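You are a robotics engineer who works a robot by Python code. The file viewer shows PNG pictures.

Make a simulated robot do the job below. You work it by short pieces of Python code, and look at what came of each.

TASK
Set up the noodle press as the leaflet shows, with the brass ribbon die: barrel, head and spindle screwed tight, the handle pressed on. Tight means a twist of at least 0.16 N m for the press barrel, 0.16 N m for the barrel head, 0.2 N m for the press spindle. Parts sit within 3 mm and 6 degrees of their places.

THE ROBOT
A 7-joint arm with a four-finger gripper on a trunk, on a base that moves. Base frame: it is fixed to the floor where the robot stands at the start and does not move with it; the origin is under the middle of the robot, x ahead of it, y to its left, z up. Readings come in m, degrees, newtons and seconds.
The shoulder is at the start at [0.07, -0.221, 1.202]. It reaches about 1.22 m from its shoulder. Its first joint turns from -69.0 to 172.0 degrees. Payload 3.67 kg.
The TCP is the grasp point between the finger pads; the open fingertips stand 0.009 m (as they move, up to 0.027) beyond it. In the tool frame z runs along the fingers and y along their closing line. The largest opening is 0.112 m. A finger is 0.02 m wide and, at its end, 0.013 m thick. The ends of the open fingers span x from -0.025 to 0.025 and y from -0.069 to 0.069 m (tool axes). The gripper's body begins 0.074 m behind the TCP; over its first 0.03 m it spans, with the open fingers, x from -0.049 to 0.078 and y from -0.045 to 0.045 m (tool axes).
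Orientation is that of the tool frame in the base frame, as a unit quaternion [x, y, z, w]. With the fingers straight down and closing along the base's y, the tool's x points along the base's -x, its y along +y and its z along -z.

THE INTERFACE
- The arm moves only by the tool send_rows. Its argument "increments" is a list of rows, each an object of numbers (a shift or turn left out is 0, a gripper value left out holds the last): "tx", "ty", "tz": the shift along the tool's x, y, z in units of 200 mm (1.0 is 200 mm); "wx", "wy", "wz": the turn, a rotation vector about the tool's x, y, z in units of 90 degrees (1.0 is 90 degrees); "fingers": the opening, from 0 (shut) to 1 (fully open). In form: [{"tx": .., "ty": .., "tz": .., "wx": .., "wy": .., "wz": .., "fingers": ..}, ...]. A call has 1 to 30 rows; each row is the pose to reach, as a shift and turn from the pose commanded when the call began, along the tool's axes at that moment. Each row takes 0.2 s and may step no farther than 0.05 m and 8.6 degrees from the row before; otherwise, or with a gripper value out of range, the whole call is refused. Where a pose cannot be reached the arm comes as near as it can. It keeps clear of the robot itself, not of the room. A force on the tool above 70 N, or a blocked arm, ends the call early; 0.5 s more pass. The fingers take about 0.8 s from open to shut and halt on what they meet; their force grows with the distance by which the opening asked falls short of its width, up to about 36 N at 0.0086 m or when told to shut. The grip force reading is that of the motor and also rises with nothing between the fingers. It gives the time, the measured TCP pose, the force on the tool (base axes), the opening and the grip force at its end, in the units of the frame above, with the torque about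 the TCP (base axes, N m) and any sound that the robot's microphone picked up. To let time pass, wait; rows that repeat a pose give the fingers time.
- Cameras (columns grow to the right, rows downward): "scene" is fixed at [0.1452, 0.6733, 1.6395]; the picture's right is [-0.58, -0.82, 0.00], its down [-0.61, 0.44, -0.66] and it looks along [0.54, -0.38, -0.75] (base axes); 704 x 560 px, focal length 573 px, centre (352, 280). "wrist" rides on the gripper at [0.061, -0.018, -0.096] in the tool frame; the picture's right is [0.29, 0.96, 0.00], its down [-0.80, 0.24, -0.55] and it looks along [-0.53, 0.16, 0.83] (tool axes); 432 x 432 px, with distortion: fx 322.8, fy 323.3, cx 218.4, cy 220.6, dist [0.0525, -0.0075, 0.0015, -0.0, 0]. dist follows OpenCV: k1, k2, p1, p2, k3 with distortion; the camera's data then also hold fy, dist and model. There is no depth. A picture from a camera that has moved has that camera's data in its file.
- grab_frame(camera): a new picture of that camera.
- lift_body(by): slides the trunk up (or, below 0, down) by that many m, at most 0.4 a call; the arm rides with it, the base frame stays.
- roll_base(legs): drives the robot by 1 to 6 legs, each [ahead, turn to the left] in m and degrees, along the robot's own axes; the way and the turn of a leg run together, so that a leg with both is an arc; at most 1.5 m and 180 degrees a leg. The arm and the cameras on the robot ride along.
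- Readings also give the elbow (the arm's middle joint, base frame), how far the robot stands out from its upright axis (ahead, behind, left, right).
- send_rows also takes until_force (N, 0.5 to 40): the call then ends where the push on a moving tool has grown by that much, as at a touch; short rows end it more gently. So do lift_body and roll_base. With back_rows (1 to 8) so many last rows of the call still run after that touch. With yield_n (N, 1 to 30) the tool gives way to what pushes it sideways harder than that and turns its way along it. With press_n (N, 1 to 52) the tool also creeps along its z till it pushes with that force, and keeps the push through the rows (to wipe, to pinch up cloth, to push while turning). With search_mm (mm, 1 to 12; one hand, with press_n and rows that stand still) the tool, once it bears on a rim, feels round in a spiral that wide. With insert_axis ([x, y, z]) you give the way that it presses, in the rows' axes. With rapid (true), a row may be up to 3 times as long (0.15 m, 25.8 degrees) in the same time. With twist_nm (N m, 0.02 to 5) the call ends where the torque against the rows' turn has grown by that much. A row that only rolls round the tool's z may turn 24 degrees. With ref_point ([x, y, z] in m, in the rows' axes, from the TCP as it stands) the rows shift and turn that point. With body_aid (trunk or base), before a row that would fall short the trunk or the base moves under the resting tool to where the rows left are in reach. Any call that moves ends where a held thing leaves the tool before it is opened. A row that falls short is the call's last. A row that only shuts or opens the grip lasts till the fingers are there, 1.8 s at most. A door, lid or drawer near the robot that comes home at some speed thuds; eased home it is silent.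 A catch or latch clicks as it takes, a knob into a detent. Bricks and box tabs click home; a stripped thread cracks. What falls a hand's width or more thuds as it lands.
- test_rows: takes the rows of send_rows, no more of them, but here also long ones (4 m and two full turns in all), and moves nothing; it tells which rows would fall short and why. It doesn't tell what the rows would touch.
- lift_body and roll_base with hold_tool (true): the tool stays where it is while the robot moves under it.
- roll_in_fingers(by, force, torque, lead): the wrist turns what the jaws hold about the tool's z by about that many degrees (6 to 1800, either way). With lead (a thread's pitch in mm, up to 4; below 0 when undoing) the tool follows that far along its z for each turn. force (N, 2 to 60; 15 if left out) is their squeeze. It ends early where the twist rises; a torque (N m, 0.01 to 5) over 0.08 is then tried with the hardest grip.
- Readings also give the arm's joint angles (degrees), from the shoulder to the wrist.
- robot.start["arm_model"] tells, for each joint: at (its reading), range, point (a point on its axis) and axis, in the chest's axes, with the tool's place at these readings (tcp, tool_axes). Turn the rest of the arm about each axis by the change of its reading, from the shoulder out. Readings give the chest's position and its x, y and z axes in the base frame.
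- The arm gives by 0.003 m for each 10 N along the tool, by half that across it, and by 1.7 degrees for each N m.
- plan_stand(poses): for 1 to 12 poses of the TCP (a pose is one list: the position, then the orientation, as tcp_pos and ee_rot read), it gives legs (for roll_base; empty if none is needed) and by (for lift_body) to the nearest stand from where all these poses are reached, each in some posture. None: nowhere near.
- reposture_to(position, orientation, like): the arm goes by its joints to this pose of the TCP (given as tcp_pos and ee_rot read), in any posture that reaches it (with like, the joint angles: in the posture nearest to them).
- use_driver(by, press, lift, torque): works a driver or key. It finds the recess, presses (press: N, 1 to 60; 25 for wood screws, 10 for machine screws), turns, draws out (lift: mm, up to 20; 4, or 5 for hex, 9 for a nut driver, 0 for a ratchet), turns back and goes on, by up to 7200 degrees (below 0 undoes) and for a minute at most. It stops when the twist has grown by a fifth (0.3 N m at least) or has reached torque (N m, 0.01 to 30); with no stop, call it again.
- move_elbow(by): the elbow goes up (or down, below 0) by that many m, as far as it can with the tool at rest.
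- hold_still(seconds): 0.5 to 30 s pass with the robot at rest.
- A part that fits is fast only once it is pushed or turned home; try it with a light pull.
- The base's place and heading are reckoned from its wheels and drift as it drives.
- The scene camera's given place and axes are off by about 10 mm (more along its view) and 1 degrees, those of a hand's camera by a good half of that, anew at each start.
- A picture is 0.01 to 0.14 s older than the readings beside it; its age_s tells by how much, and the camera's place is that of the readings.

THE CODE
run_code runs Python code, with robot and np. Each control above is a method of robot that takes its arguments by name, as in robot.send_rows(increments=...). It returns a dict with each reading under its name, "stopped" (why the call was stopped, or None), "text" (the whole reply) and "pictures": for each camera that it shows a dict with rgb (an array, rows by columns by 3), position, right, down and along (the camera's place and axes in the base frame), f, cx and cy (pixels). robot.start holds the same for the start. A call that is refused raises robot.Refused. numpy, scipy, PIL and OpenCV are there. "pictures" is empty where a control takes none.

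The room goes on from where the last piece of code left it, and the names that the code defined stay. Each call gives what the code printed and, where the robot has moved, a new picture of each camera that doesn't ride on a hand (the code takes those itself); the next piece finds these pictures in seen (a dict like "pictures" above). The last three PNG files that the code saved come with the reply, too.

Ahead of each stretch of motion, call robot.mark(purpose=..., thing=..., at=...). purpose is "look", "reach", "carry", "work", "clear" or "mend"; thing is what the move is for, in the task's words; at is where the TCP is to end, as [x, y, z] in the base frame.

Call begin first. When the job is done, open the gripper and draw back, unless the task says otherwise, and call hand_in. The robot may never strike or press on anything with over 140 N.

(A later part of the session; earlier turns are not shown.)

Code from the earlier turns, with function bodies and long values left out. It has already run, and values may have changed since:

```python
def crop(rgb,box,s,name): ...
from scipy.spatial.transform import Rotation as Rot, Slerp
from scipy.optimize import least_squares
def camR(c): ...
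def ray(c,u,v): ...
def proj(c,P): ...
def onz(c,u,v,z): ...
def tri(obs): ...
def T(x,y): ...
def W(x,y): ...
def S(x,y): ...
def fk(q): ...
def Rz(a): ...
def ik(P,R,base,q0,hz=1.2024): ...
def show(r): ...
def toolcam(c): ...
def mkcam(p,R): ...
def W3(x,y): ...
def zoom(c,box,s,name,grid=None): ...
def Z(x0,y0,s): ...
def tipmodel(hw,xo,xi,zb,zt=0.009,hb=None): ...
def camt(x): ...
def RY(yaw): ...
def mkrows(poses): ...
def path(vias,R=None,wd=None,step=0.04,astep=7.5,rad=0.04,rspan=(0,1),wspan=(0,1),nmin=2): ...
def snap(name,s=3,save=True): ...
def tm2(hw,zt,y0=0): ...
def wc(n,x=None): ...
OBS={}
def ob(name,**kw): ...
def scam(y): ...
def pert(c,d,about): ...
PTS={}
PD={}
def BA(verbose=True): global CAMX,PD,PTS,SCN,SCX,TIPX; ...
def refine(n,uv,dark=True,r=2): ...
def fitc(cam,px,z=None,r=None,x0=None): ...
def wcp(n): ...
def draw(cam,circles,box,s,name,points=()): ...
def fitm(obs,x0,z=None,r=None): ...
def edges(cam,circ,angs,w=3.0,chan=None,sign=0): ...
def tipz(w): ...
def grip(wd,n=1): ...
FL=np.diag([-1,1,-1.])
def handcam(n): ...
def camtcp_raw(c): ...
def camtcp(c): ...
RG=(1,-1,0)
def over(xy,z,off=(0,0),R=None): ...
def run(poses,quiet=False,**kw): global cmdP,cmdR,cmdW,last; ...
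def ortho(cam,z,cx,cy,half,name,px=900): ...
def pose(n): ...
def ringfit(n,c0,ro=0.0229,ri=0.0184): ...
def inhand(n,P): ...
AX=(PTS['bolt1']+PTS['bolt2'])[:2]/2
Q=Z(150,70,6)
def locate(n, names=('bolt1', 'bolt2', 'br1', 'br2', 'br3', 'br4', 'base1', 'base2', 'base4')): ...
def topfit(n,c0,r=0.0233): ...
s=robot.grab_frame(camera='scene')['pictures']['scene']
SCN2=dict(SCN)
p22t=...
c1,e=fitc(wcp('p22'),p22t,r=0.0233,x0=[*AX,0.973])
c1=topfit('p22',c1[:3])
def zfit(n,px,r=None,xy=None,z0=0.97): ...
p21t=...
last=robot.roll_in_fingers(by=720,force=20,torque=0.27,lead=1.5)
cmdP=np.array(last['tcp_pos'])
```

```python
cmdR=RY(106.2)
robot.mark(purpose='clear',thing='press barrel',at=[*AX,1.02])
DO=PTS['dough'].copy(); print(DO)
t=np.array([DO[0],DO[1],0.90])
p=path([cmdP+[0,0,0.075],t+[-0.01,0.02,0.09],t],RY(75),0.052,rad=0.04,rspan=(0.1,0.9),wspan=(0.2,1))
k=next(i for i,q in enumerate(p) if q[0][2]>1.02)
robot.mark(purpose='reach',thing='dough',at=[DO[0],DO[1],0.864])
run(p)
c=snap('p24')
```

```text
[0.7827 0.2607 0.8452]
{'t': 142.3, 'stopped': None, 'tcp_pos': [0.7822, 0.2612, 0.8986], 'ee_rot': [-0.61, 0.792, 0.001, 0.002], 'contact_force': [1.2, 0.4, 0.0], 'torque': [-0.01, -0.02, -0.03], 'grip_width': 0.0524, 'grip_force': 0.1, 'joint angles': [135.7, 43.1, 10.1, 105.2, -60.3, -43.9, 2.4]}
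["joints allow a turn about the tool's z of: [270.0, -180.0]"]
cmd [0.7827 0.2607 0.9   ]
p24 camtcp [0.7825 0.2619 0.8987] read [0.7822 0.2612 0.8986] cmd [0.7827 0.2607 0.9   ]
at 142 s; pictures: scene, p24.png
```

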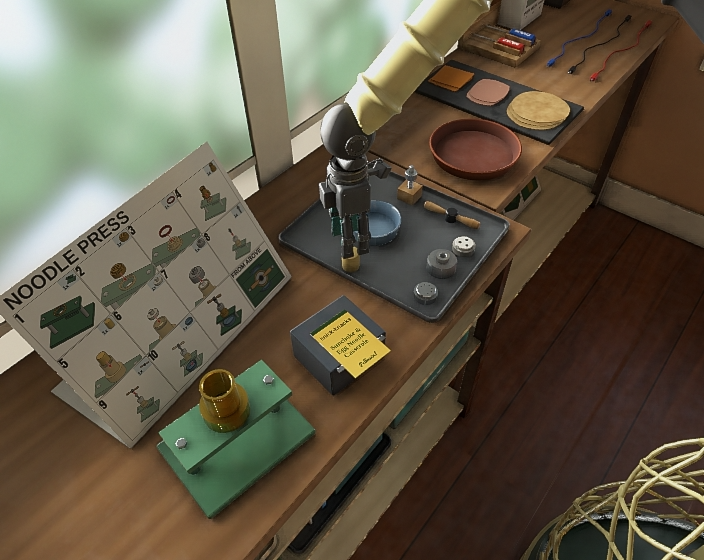

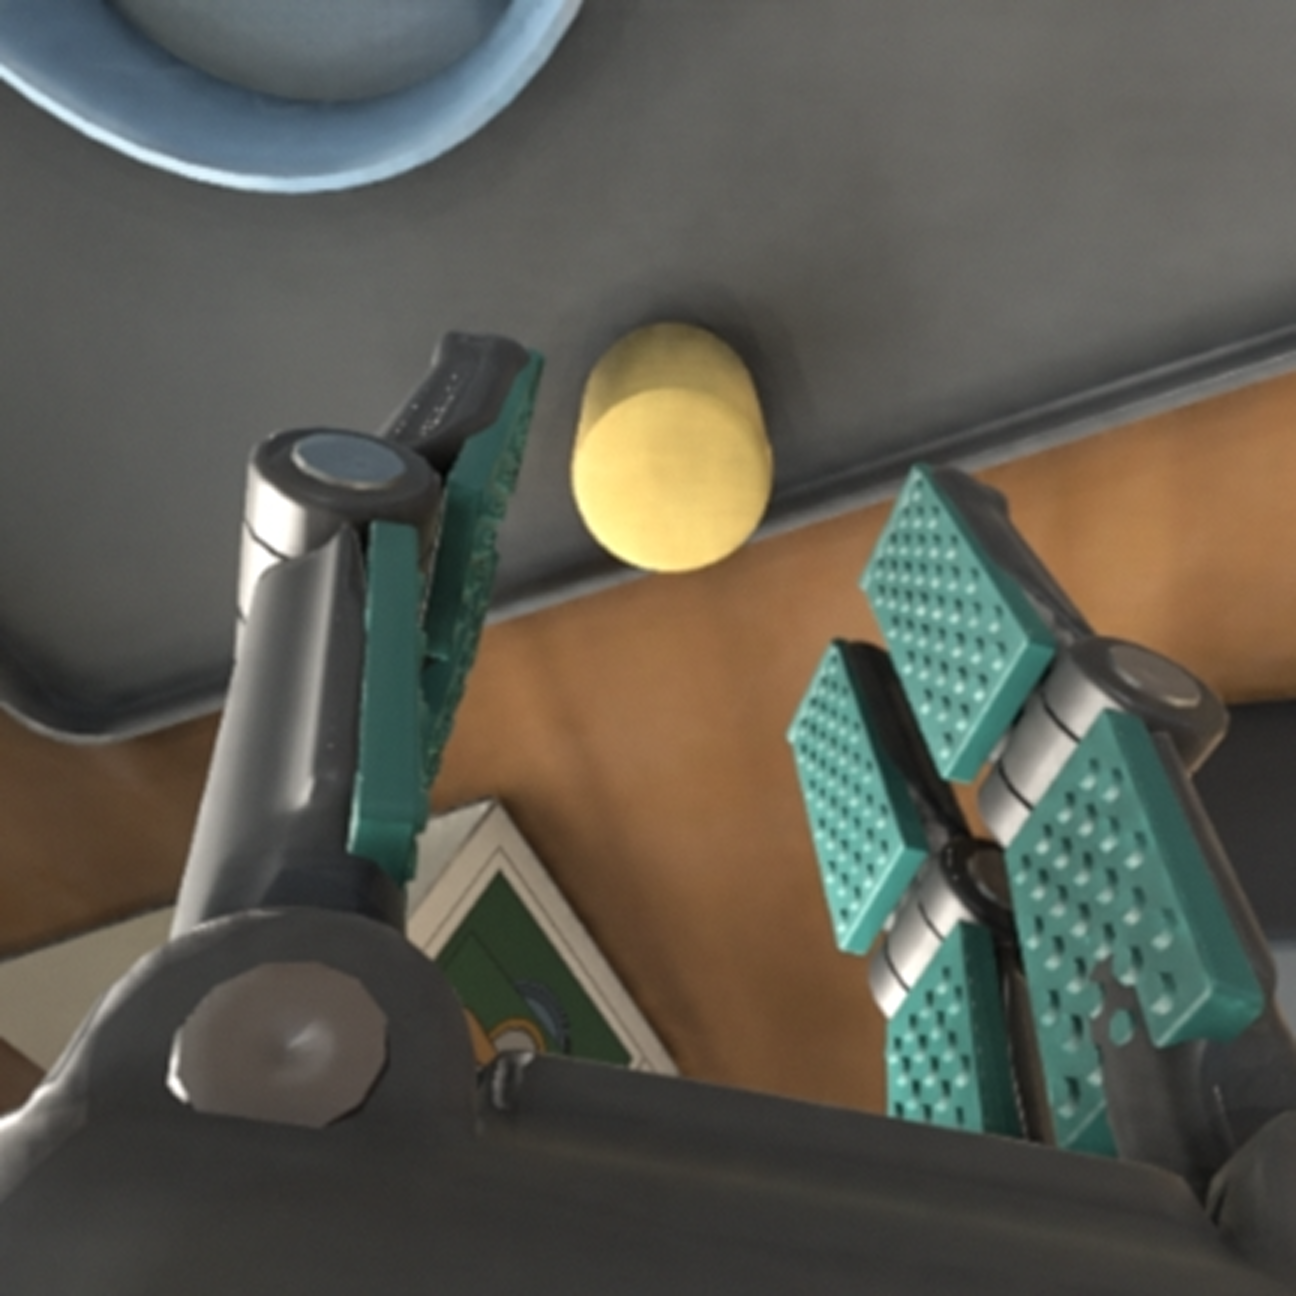

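```python
cam=wcp('p24')
px=[W3(*p) for p in [(572,475),(600,416),(670,389),(740,412),(772,472),(745,540),(672,572),(600,540)]]
c1,e=fitc(cam,px,z=0.845); print(c1,e)
ob('dough',p24=tuple(proj(cam,c1[:3])[0])); ob('leafR',p24=W3(495,799)); ob('leafG',p24=W3(499,868))
BA(False); DO=PTS['dough'].copy(); print(DO,PD['p24']*1000,inhand('p24',DO))
AX=(PTS['bolt1']+PTS['bolt2'])[:2]/2; print(AX)
dh=inhand('p24',DO)
if np.linalg.norm(dh[:2])<0.004:
    d=cmdR@FL@np.array([dh[0],dh[1],0]); t=cmdP+d+[0,0,dh[2]+0.027-0.009]
    p=path([t],step=0.02)
    run(p+[(p[-1][0],p[-1][1],0.0305)])
    c=snap('p25')
```

```text
[0.7834 0.2609 0.845  0.0169] [ 0.32  0.13 -0.32 -0.04  0.25 -0.11  0.1  -0.34]
cost 52.7 cam [ 4.1739 -5.3753 -5.3331] [-0.1601 -0.1876  0.1539] sd [0.4329 0.3091 0.8949] 
scene [-12.6405   1.7224   1.292 ] [ 0.3596 -0.5091  1.9848] tip [ 24.877    5.2368 -34.8694  58.0433  56.0258   9.055 ]
[0.7831 0.2608 0.8449] [-0.2968 -0.0656 -0.0026  0.0891  0.2397  0.2598] [-0.001  -0.0011 -0.0539]
[0.5743 0.6103]
{'t': 143.7, 'stopped': None, 'tcp_pos': [0.7858, 0.2603, 0.8625], 'ee_rot': [-0.61, 0.792, 0.001, 0.001], 'contact_force': [1.3, -0.2, 0.7], 'torque': [-0.03, 0.0, -0.02], 'grip_width': 0.0328, 'grip_force': 6.6, 'joint angles': [131.5, 43.0, 10.7, 104.1, -61.9, -41.2, 3.2]}
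["joints allow a turn about the tool's z of: [270.0, -180.0]"]
cmd [0.7836 0.2594 0.8641]
p25 camtcp [0.7849 0.2606 0.8629] read [0.7858 0.2603 0.8625] cmd [0.7836 0.2594 0.8641]
at 144 s; pictures: scene, p25.png
```

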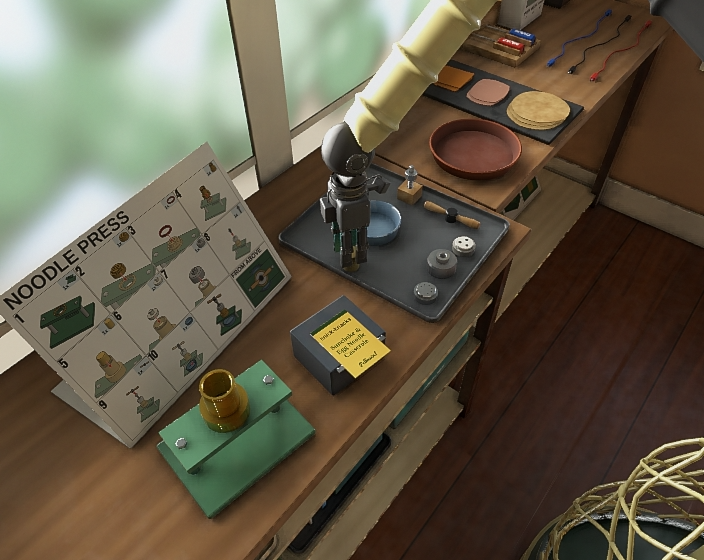

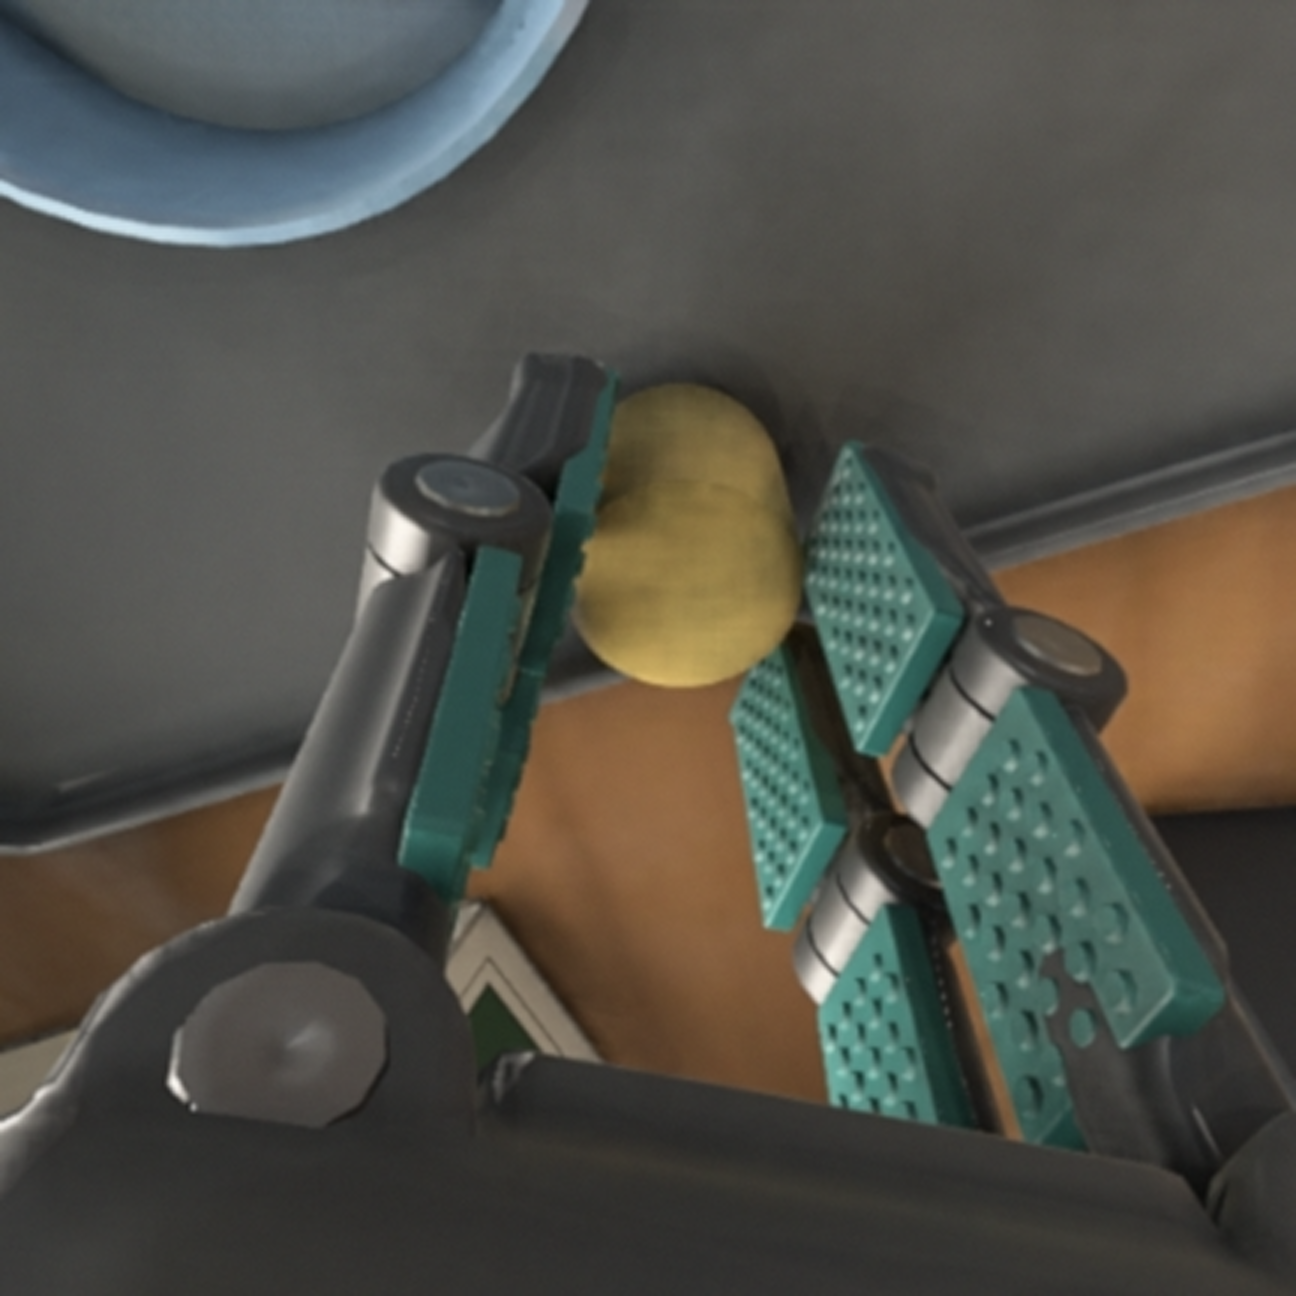

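```python
hc=handcam('p25')
px=[W3(*p) for p in [(574,600),(610,512),(690,481),(765,505),(802,575),(775,650),(685,688),(610,662)]]
dg,e=fitc(hc,px,r=0.0172,x0=[0,0,-0.018]); print(dg,e)
robot.mark(purpose='carry',thing='dough',at=[*AX,1.001])
t=over(AX,1.040,dg[:2])
run(path([cmdP+[-0.01,0.01,0.17],t+[0,0,0.035],t],rad=0.07))
c=snap('p26')
```

```text
[ 0.002   0.0018 -0.0232  0.0172] [-0.2  -0.19  0.25  0.22 -0.31 -0.12  0.28  0.06]
{'t': 147.4, 'stopped': None, 'tcp_pos': [0.5747, 0.6083, 1.0403], 'ee_rot': [-0.61, 0.792, 0.001, 0.001], 'contact_force': [-0.6, -0.5, -1.0], 'torque': [-0.01, -0.04, 0.06], 'grip_width': 0.0328, 'grip_force': 6.7, 'joint angles': [128.5, 12.3, 33.2, 86.3, -40.1, -57.0, 14.9]}
["joints allow a turn about the tool's z of: [180.0, -200.0]"]
cmd [0.5755 0.6079 1.04  ]
p26 camtcp [0.5755 0.6091 1.0408] read [0.5747 0.6083 1.0403] cmd [0.5755 0.6079 1.04  ]
at 147 s; pictures: scene, p26.png
```

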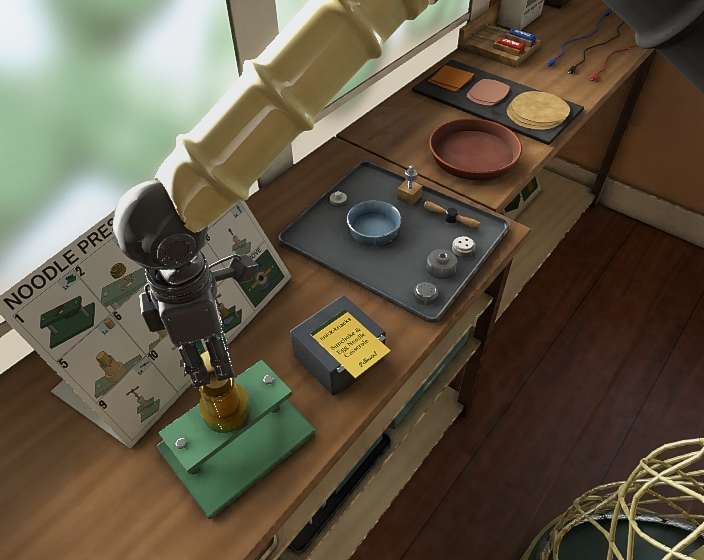

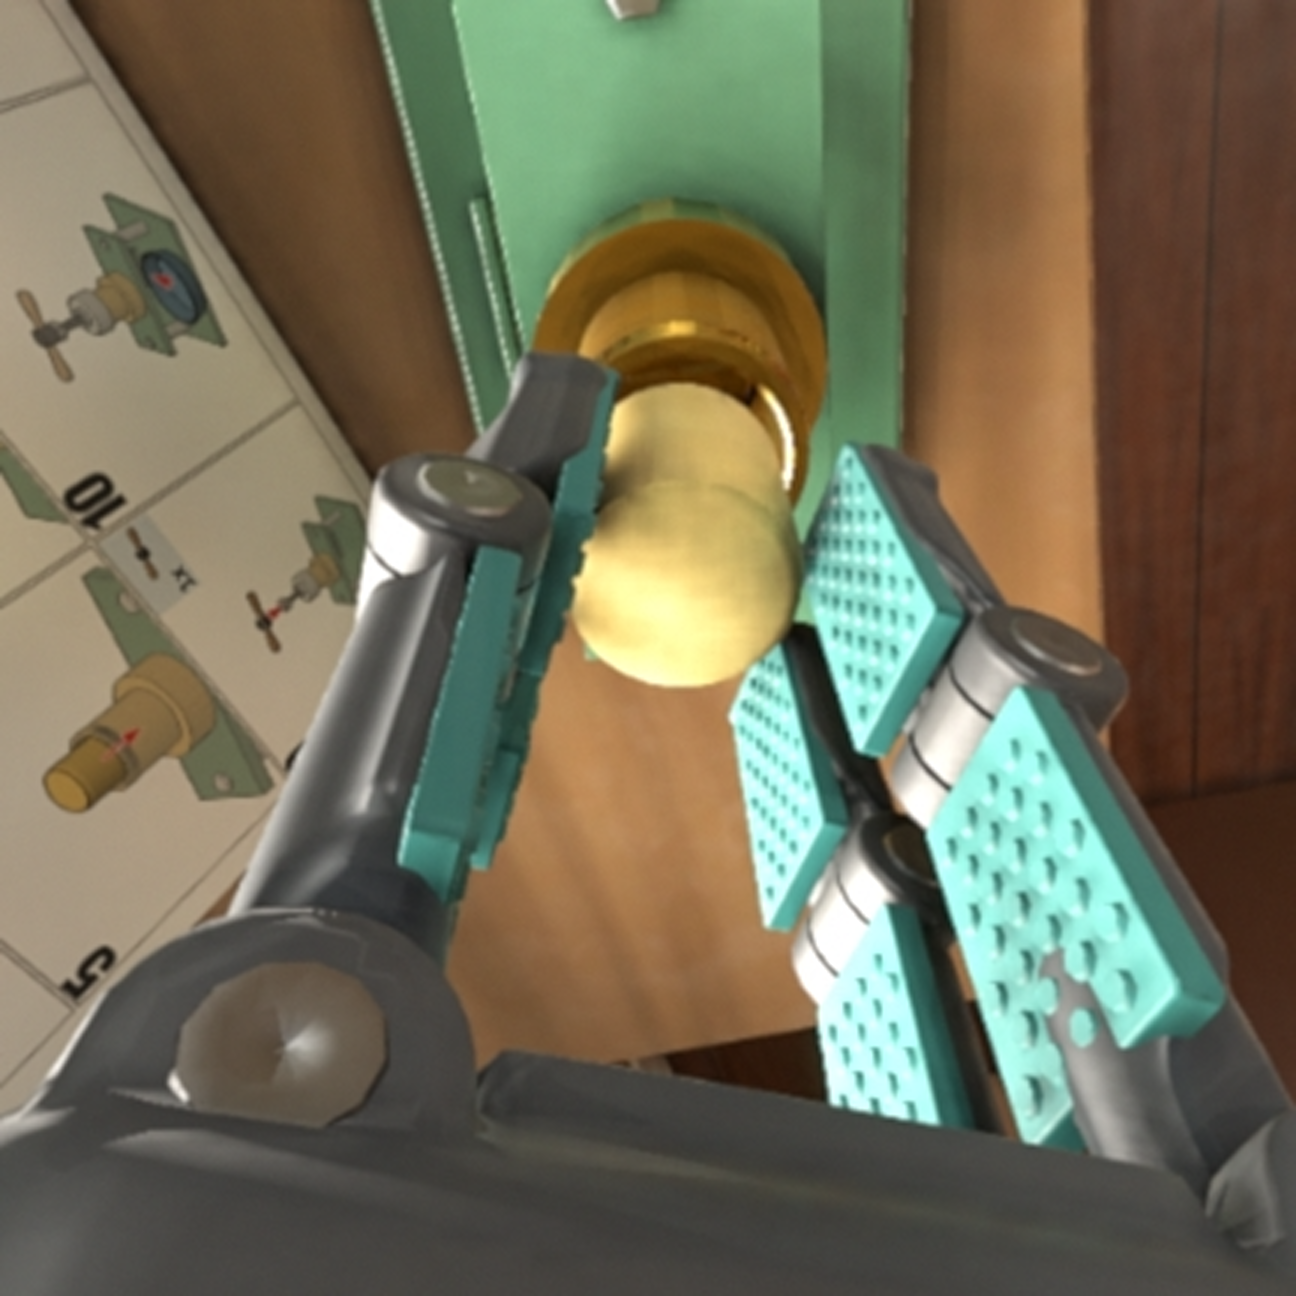

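```python
hc=handcam('p26'); print(fitc(hc,px,z=-0.018)[0])
c1=np.array([0,0,-0.0575,0.017])
for it in range(3):
    pb=edges(hc,c1,np.arange(110,215,7),w=4); c1,e=fitc(hc,pb,z=-0.0575,r=0.017,x0=c1)
print('dough bottom',c1,e, fitc(hc,pb,z=-0.0575,x0=c1)[0])
a=inhand('p26',[*AX,0.971]); print('mouth',a)
f_=inhand('p26',[*AX,0.921]); c2=np.array([*f_,0.034])
for it in range(3):
    pf=edges(hc,c2,np.r_[np.arange(80,140,7),np.arange(200,240,7)],w=3,chan=RG,sign=-1); c2,e=fitc(hc,pf,z=f_[2],r=0.034,x0=c2)
print('flange',f_,c2,e)
draw(hc,[c1,(*a,0.0235),(*a,0.0187),c2],np.array([165,55,290,240]),7,'a.png')
```

```text
[-0.0008  0.0007 -0.018   0.0165]
dough bottom [-0.0008  0.0024 -0.0575  0.017 ] [ 0.81 -0.07  0.54  0.95 -1.14 -0.83 -0.67 -0.4  -0.18  0.04  0.41  0.58  0.89] [ 0.004   0.0009 -0.0575  0.0216]
mouth [ 0.0006  0.0014 -0.0698]
flange [ 0.0003  0.0014 -0.1198] [ 0.0013  0.0022 -0.1198  0.034 ] [ 1.36 -0.36 -0.28 -0.27 -0.33 -0.12  0.15  0.08  0.02  0.01  0.01  0.18  0.12  0.06 -0.  ]
at 147 s; pictures: a.png
```

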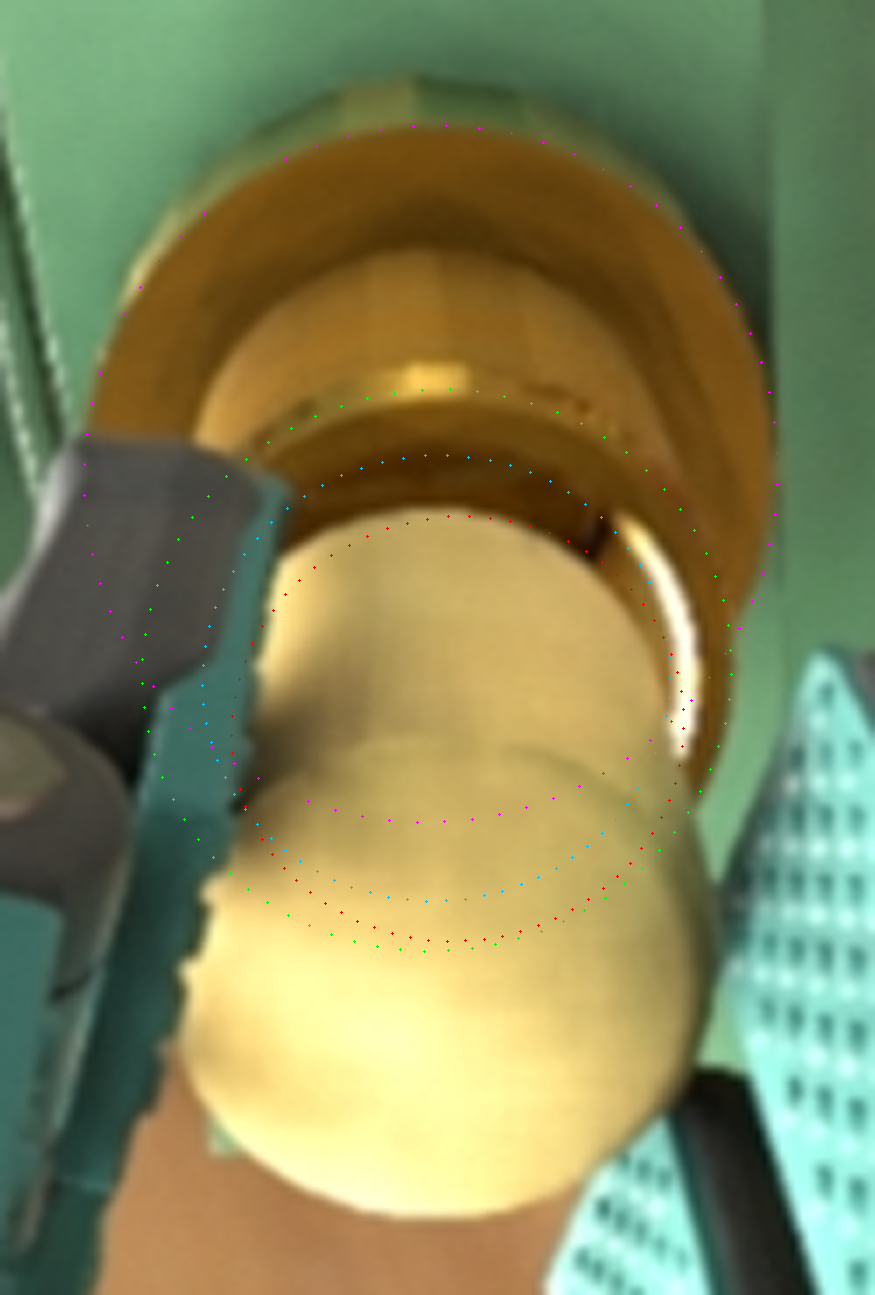

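```python
d=cmdR@FL@np.array([0.002,0.001,0]); p0_=cmdP.copy()
r=run([(p0_+d*k+[0,0,-dz],cmdR,None) for k,dz in ((1,0.004),(1,0.009),(1,0.014),(1,0.019),(1,0.024),(1,0.029),(1,0.034),(1,0.038),(1,0.0405))],until_force=4)
c=snap('p27')
```

```text
{'t': 149.5, 'stopped': None, 'tcp_pos': [0.5758, 0.6101, 1.0004], 'ee_rot': [-0.61, 0.792, 0.001, 0.001], 'contact_force': [0.3, -0.6, -0.3], 'torque': [0.01, 0.05, 0.0], 'grip_width': 0.0328, 'grip_force': 5.9, 'joint angles': [125.7, 11.7, 32.6, 86.3, -41.5, -54.2, 15.7]}
["joints allow a turn about the tool's z of: [180.0, -200.0]"]
cmd [0.575  0.6101 0.9995]
p27 camtcp [0.5754 0.6106 0.9994] read [0.5758 0.6101 1.0004] cmd [0.575  0.6101 0.9995]
at 150 s; pictures: scene, p27.png
```

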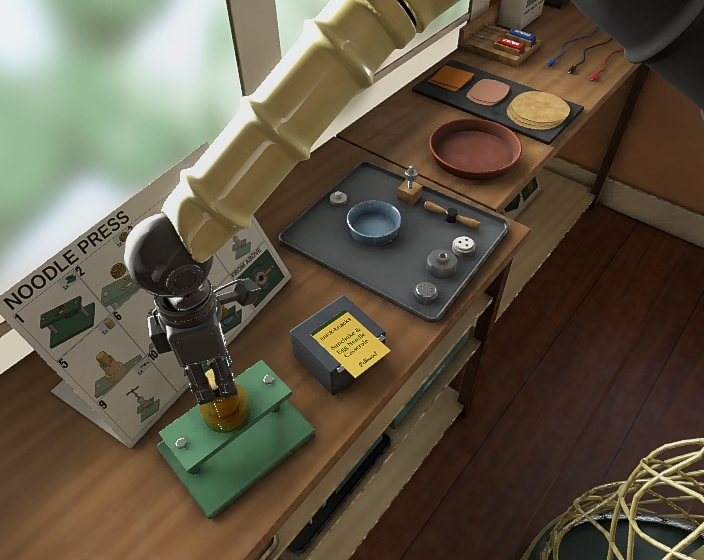

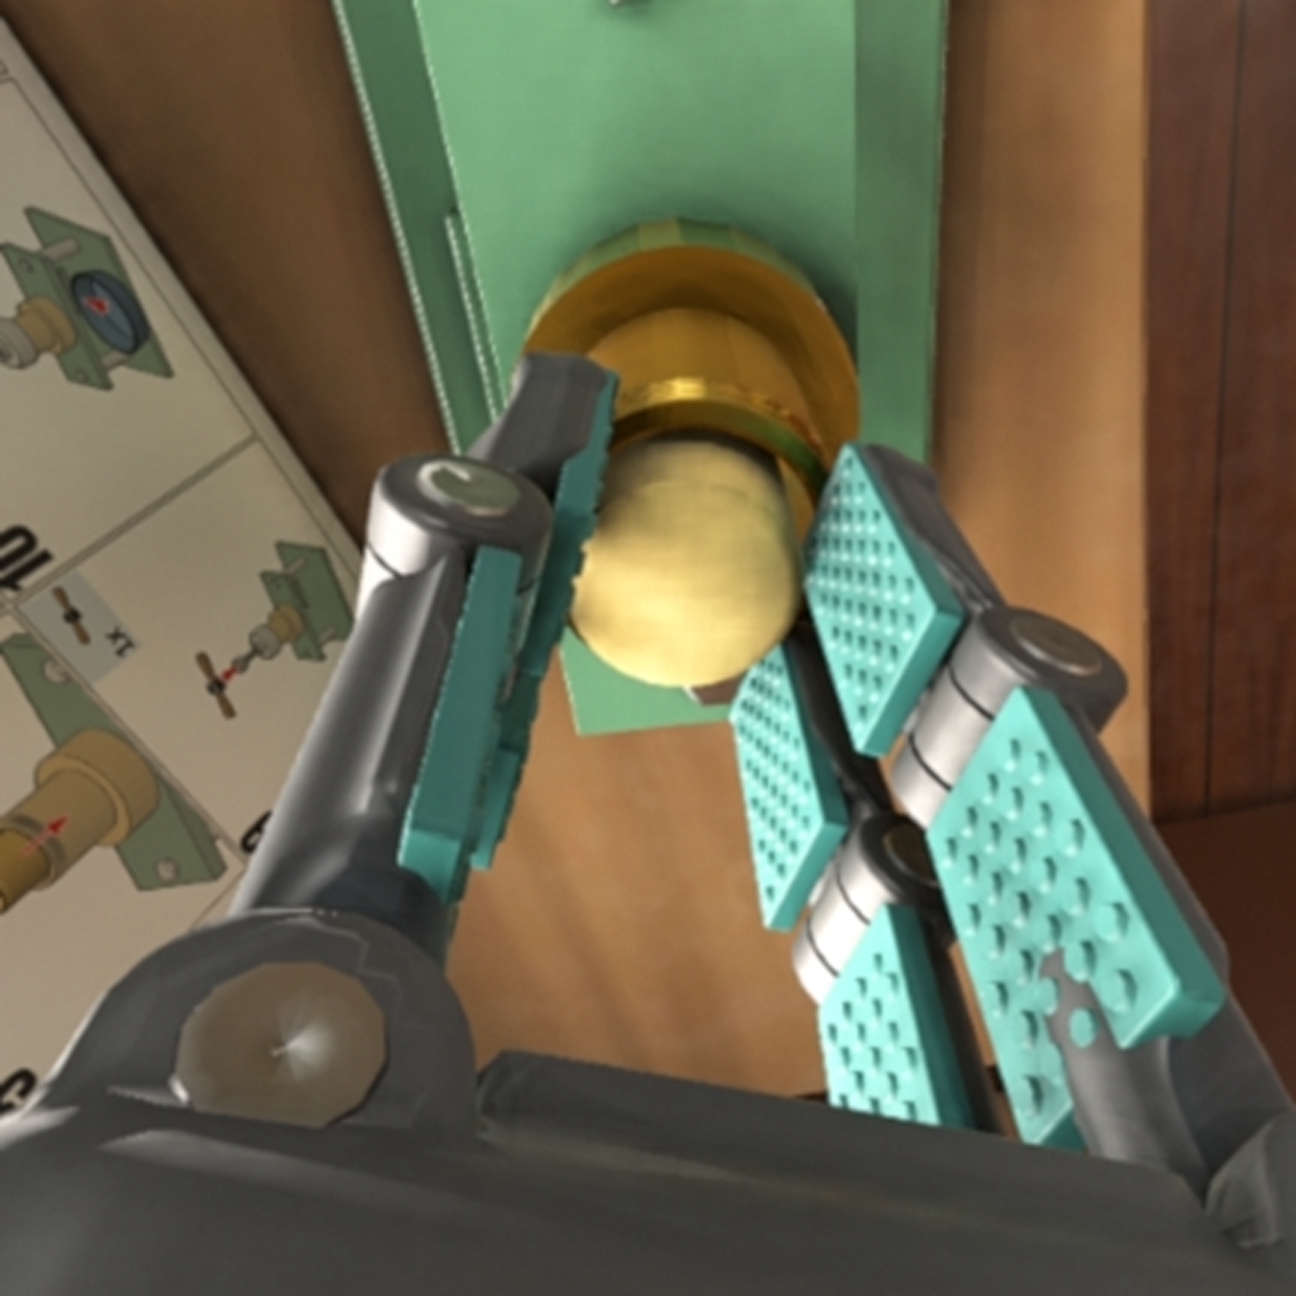

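```python
robot.mark(purpose='clear',thing='dough',at=[*AX,1.03])
run(grip(0.042))
c=snap('p28',save=False); zoom(c,(150,70,305,260),6,'a.png')
PI=PTS['piston'].copy(); print(PI)
```

```text
{'t': 150.2, 'stopped': None, 'tcp_pos': [0.5756, 0.6106, 1.0007], 'ee_rot': [-0.611, 0.792, 0.001, 0.001], 'contact_force': [0.4, -0.2, 0.4], 'torque': [0.0, 0.01, -0.01], 'grip_width': 0.0418, 'grip_force': 0.1, 'joint angles': [125.7, 11.7, 32.6, 86.2, -41.5, -54.3, 15.6]}
['mean force: [0.05, 0.08, -0.25]', "joints allow a turn about the tool's z of: [180.0, -200.0]"]
cmd [0.575  0.6101 0.9995]
p28 camtcp [0.5754 0.6108 0.9999] read [0.5756 0.6106 1.0007] cmd [0.575  0.6101 0.9995]
[0.9663 0.1739 0.8257]
at 150 s; pictures: scene, a.png
```

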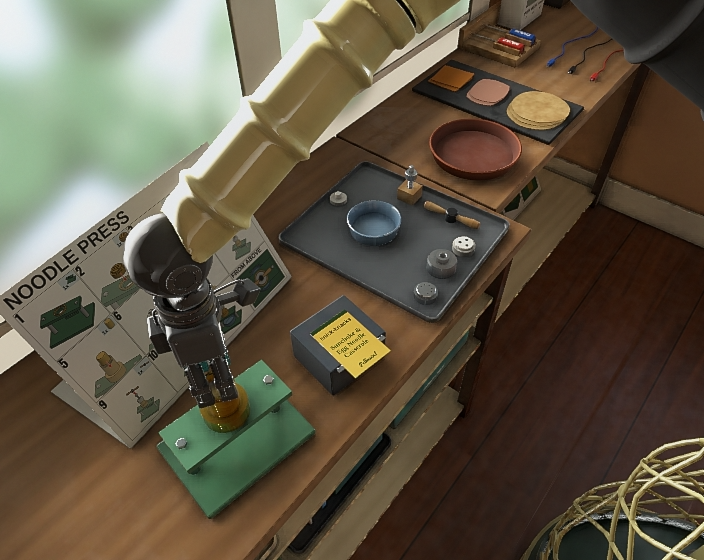

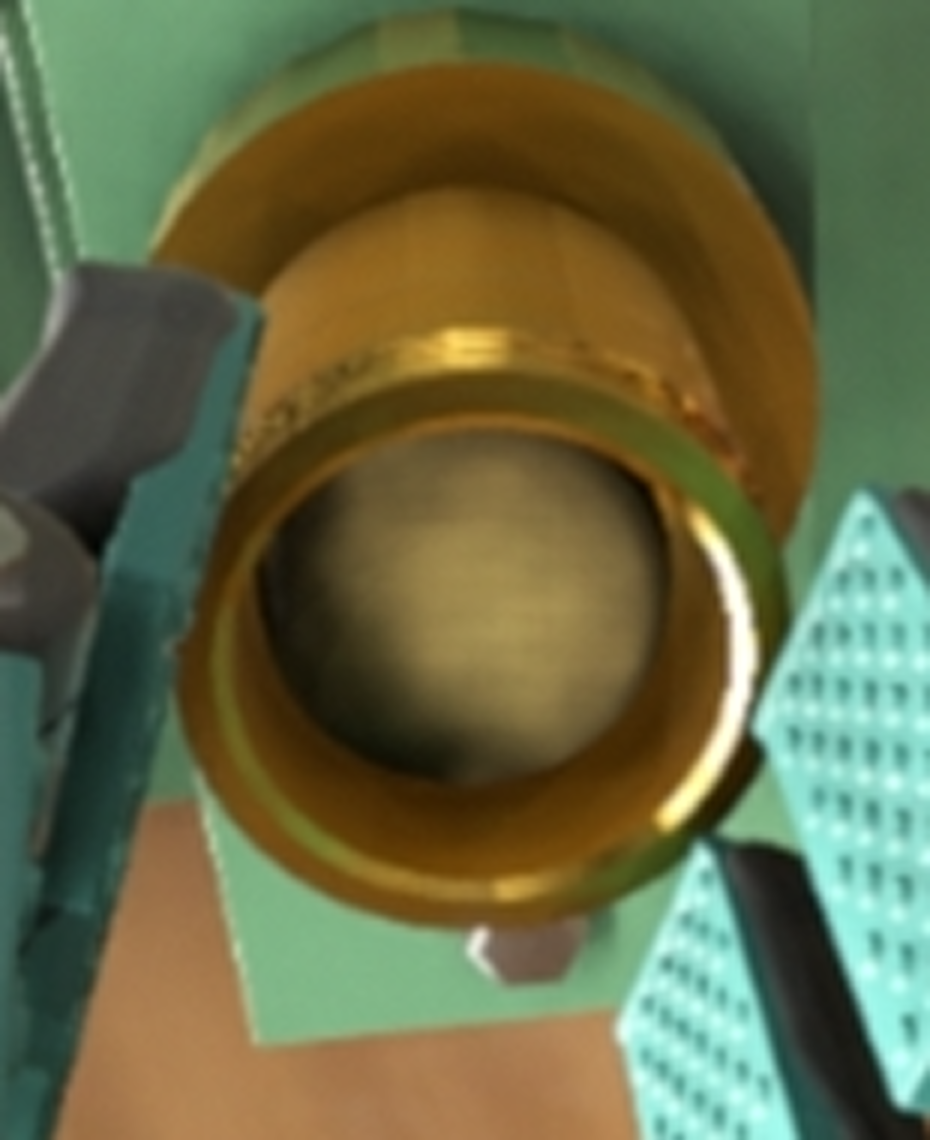

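```python
cam=wcp('p28')
mouth,e=fitc(cam,[Q(*p) for p in [(178,660),(225,505),(330,405),(470,370),(610,395),(730,480),(785,600),(740,790),(630,885),(480,925),(330,885),(220,790)]],r=0.0236,x0=[*AX,0.971]); print(mouth,e)
print(zfit('p28',[Q(*p) for p in [(258,590),(290,690),(370,765),(470,790),(570,765),(645,690),(672,570)]],r=0.0175,xy=mouth[:2],z0=0.955))
robot.mark(purpose='reach',thing='piston',at=[PI[0],PI[1],0.843])
t=over(PI,0.885,(0.008,0))
run(path([cmdP+[0,0,0.045],[0.80,0.33,1.01],t+[-0.005,0.005,0.06],t],rad=0.06))
c=snap('p29')
```

```text
[0.5735 0.6108 0.9667 0.0236] [-0.06 -0.09  0.33  0.06 -0.15 -0.06 -0.04 -0.03  0.    0.34 -0.23 -0.08]
(array([0.9546, 0.023 ]), np.float64(0.7301562037604497))
{'t': 155.0, 'stopped': None, 'tcp_pos': [0.9654, 0.1659, 0.8819], 'ee_rot': [-0.61, 0.792, 0.001, 0.001], 'contact_force': [-0.7, 0.8, -0.5], 'torque': [0.05, 0.03, 0.02], 'grip_width': 0.0418, 'grip_force': 0.1, 'joint angles': [130.1, 53.9, 11.6, 83.8, -55.9, -53.0, -21.4]}
["joints allow a turn about the tool's z of: [270.0, -150.0]"]
cmd [0.9642 0.1661 0.885 ]
p29 camtcp [0.9655 0.1662 0.8832] read [0.9654 0.1659 0.8819] cmd [0.9642 0.1661 0.885 ]
at 155 s; pictures: scene, p29.png
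```

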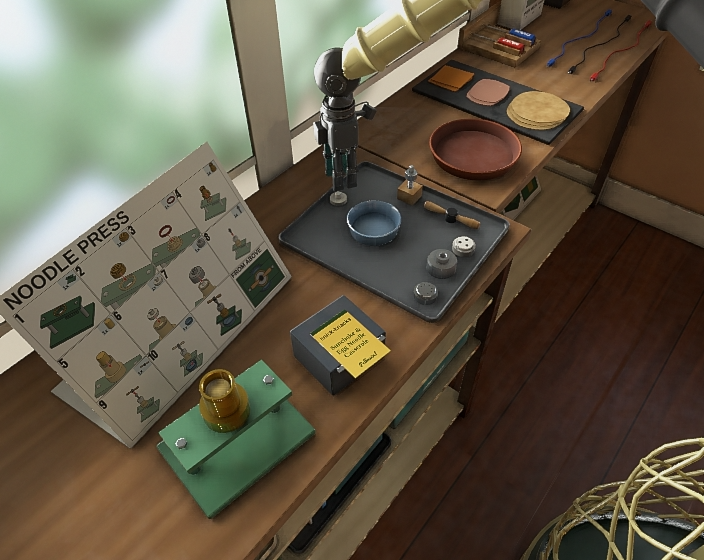

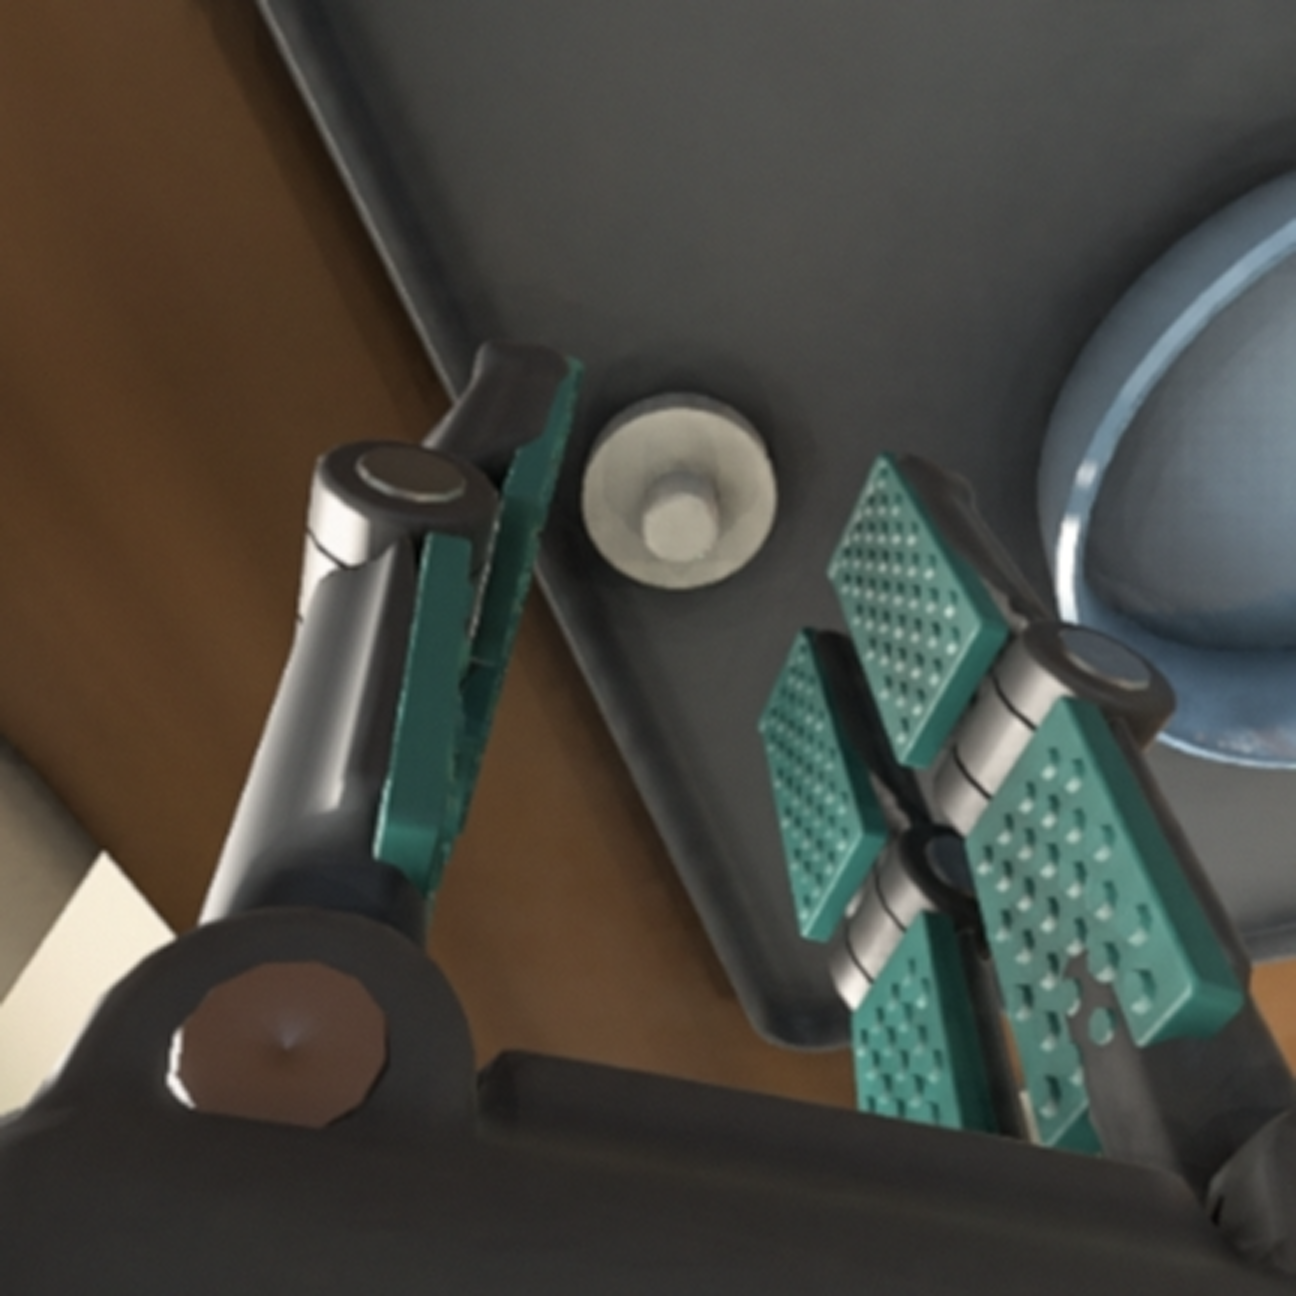

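```python
ob('piston',p29=W3(678,529),p3=W3(12,1085)); del OBS['piston']['p3']
BA(False); PI=PTS['piston'].copy(); print(PI,PD['p29']*1000)
cam=wcp('p29')
kn,e=fitc(cam,[W3(*p) for p in [(642,528),(653,504),(678,495),(704,504),(715,528),(704,553),(678,563),(653,553)]],z=PI[2]); print(kn,e)
pdisc=[W3(*p) for p in [(582,497),(610,433),(680,406),(750,433),(777,497),(748,562),(680,589),(610,562)]]
dz,e=zfit('p29',pdisc,xy=kn[:2],z0=0.813); print(dz,e)
print(zfit('p29',[W3(*p) for p in [(620,410),(680,392),(740,410)]],xy=kn[:2],r=dz[1],z0=0.804))
cir=[kn,(*kn[:2],*dz),(*kn[:2],0.8035,dz[1]),(*kn[:2],dz[0],kn[3])]
draw(cam,cir,np.array([185,120,270,205]),11,'a.png'); draw(SCN,cir,np.array([322,183,354,213]),28,'b.png')
print(inhand('p29',kn[:3]))
```

```text
cost 53.2 cam [ 4.2437 -5.4235 -5.3999] [-0.1731 -0.1975  0.1527] sd [0.4272 0.305  0.8927] 
scene [-12.6722   1.8474   1.5867] [ 0.3533 -0.5013  1.9839] tip [ 24.8999   5.2413 -34.9054  58.0865  56.0689   9.0557]
[0.965  0.1745 0.8268] [ 0.0824 -0.1827 -0.0915 -0.1206 -0.0519 -0.0066]
[0.9649 0.1747 0.8268 0.0067] [-0.09  0.09  0.02  0.   -0.1   0.02  0.12 -0.07]
[0.8155 0.0186] 0.30264362558865876
(array([0.8071, 0.023 ]), np.float64(0.2765843549542183))
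[ 0.0079  0.0028 -0.0563]
at 155 s; pictures: a.png, b.png
```

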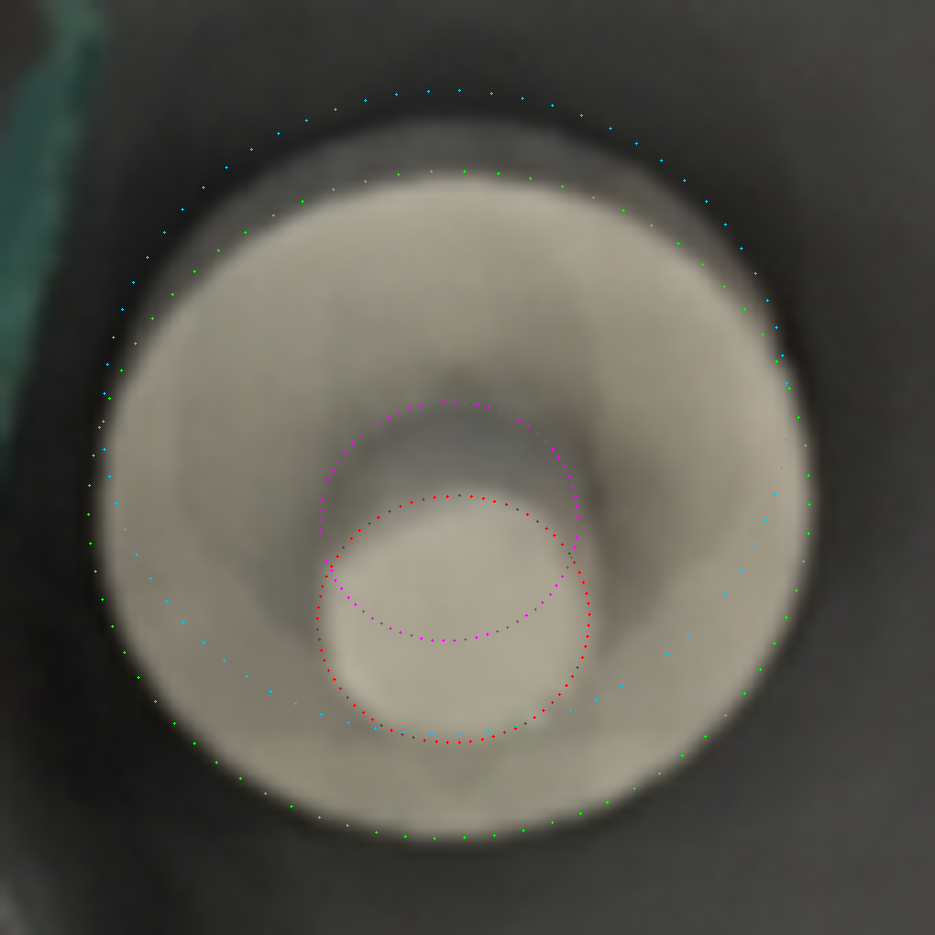

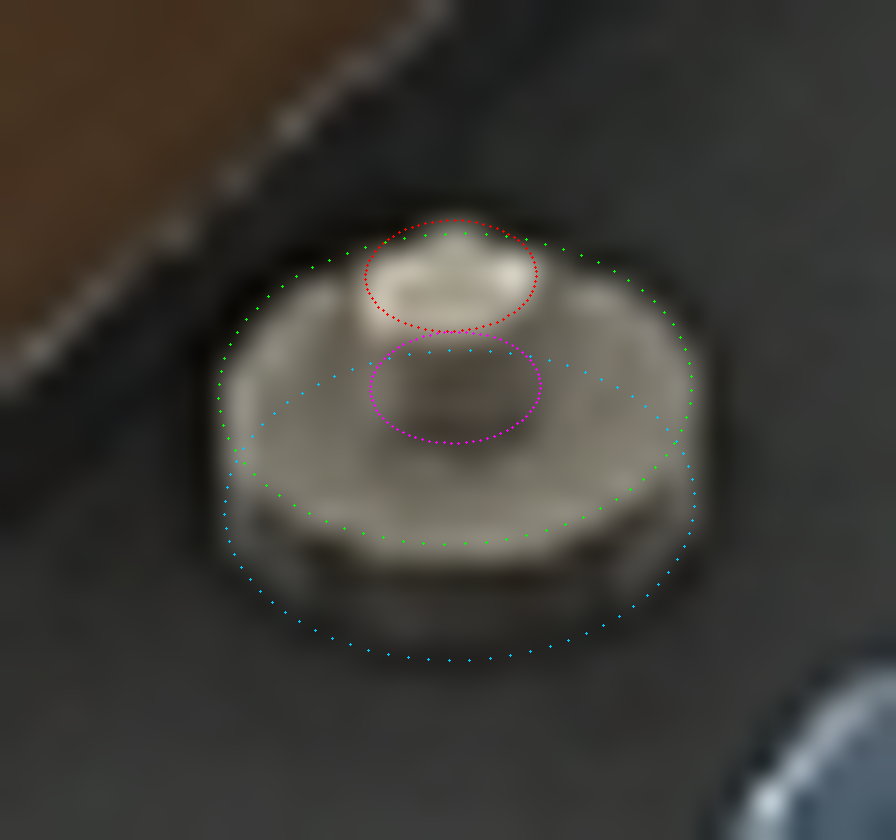

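```python
off=pose('p29')-cmdP; print(off)
R1=RY(105)
t=over(kn[:2],0.8435,(-0.015,0),R1)-off*[0.6,0.6,0.8]
p=path([t+[0,0,0.02],t],R1,0.027,step=0.02,rad=0.015,rspan=(0,0.75))
run(p,quiet=True); show(last)
c=snap('p30')
```

```text
[ 0.0013 -0.0001 -0.0019]
{'t': 156.9, 'stopped': None, 'tcp_pos': [0.9604, 0.1908, 0.8438], 'ee_rot': [0.793, -0.61, -0.002, -0.004], 'contact_force': [-1.2, -0.1, -0.3], 'torque': [0.02, 0.02, -0.04], 'grip_width': 0.0273, 'grip_force': 0.0, 'joint angles': [122.7, 54.3, 18.4, 82.3, -59.4, -51.8, -48.0]}
["joints allow a turn about the tool's z of: [290.0, -130.0]"]
p30 camtcp [0.9603 0.191  0.8437] read [0.9604 0.1908 0.8438] cmd [0.9602 0.1892 0.845 ]
at 157 s; pictures: scene, p30.png
```

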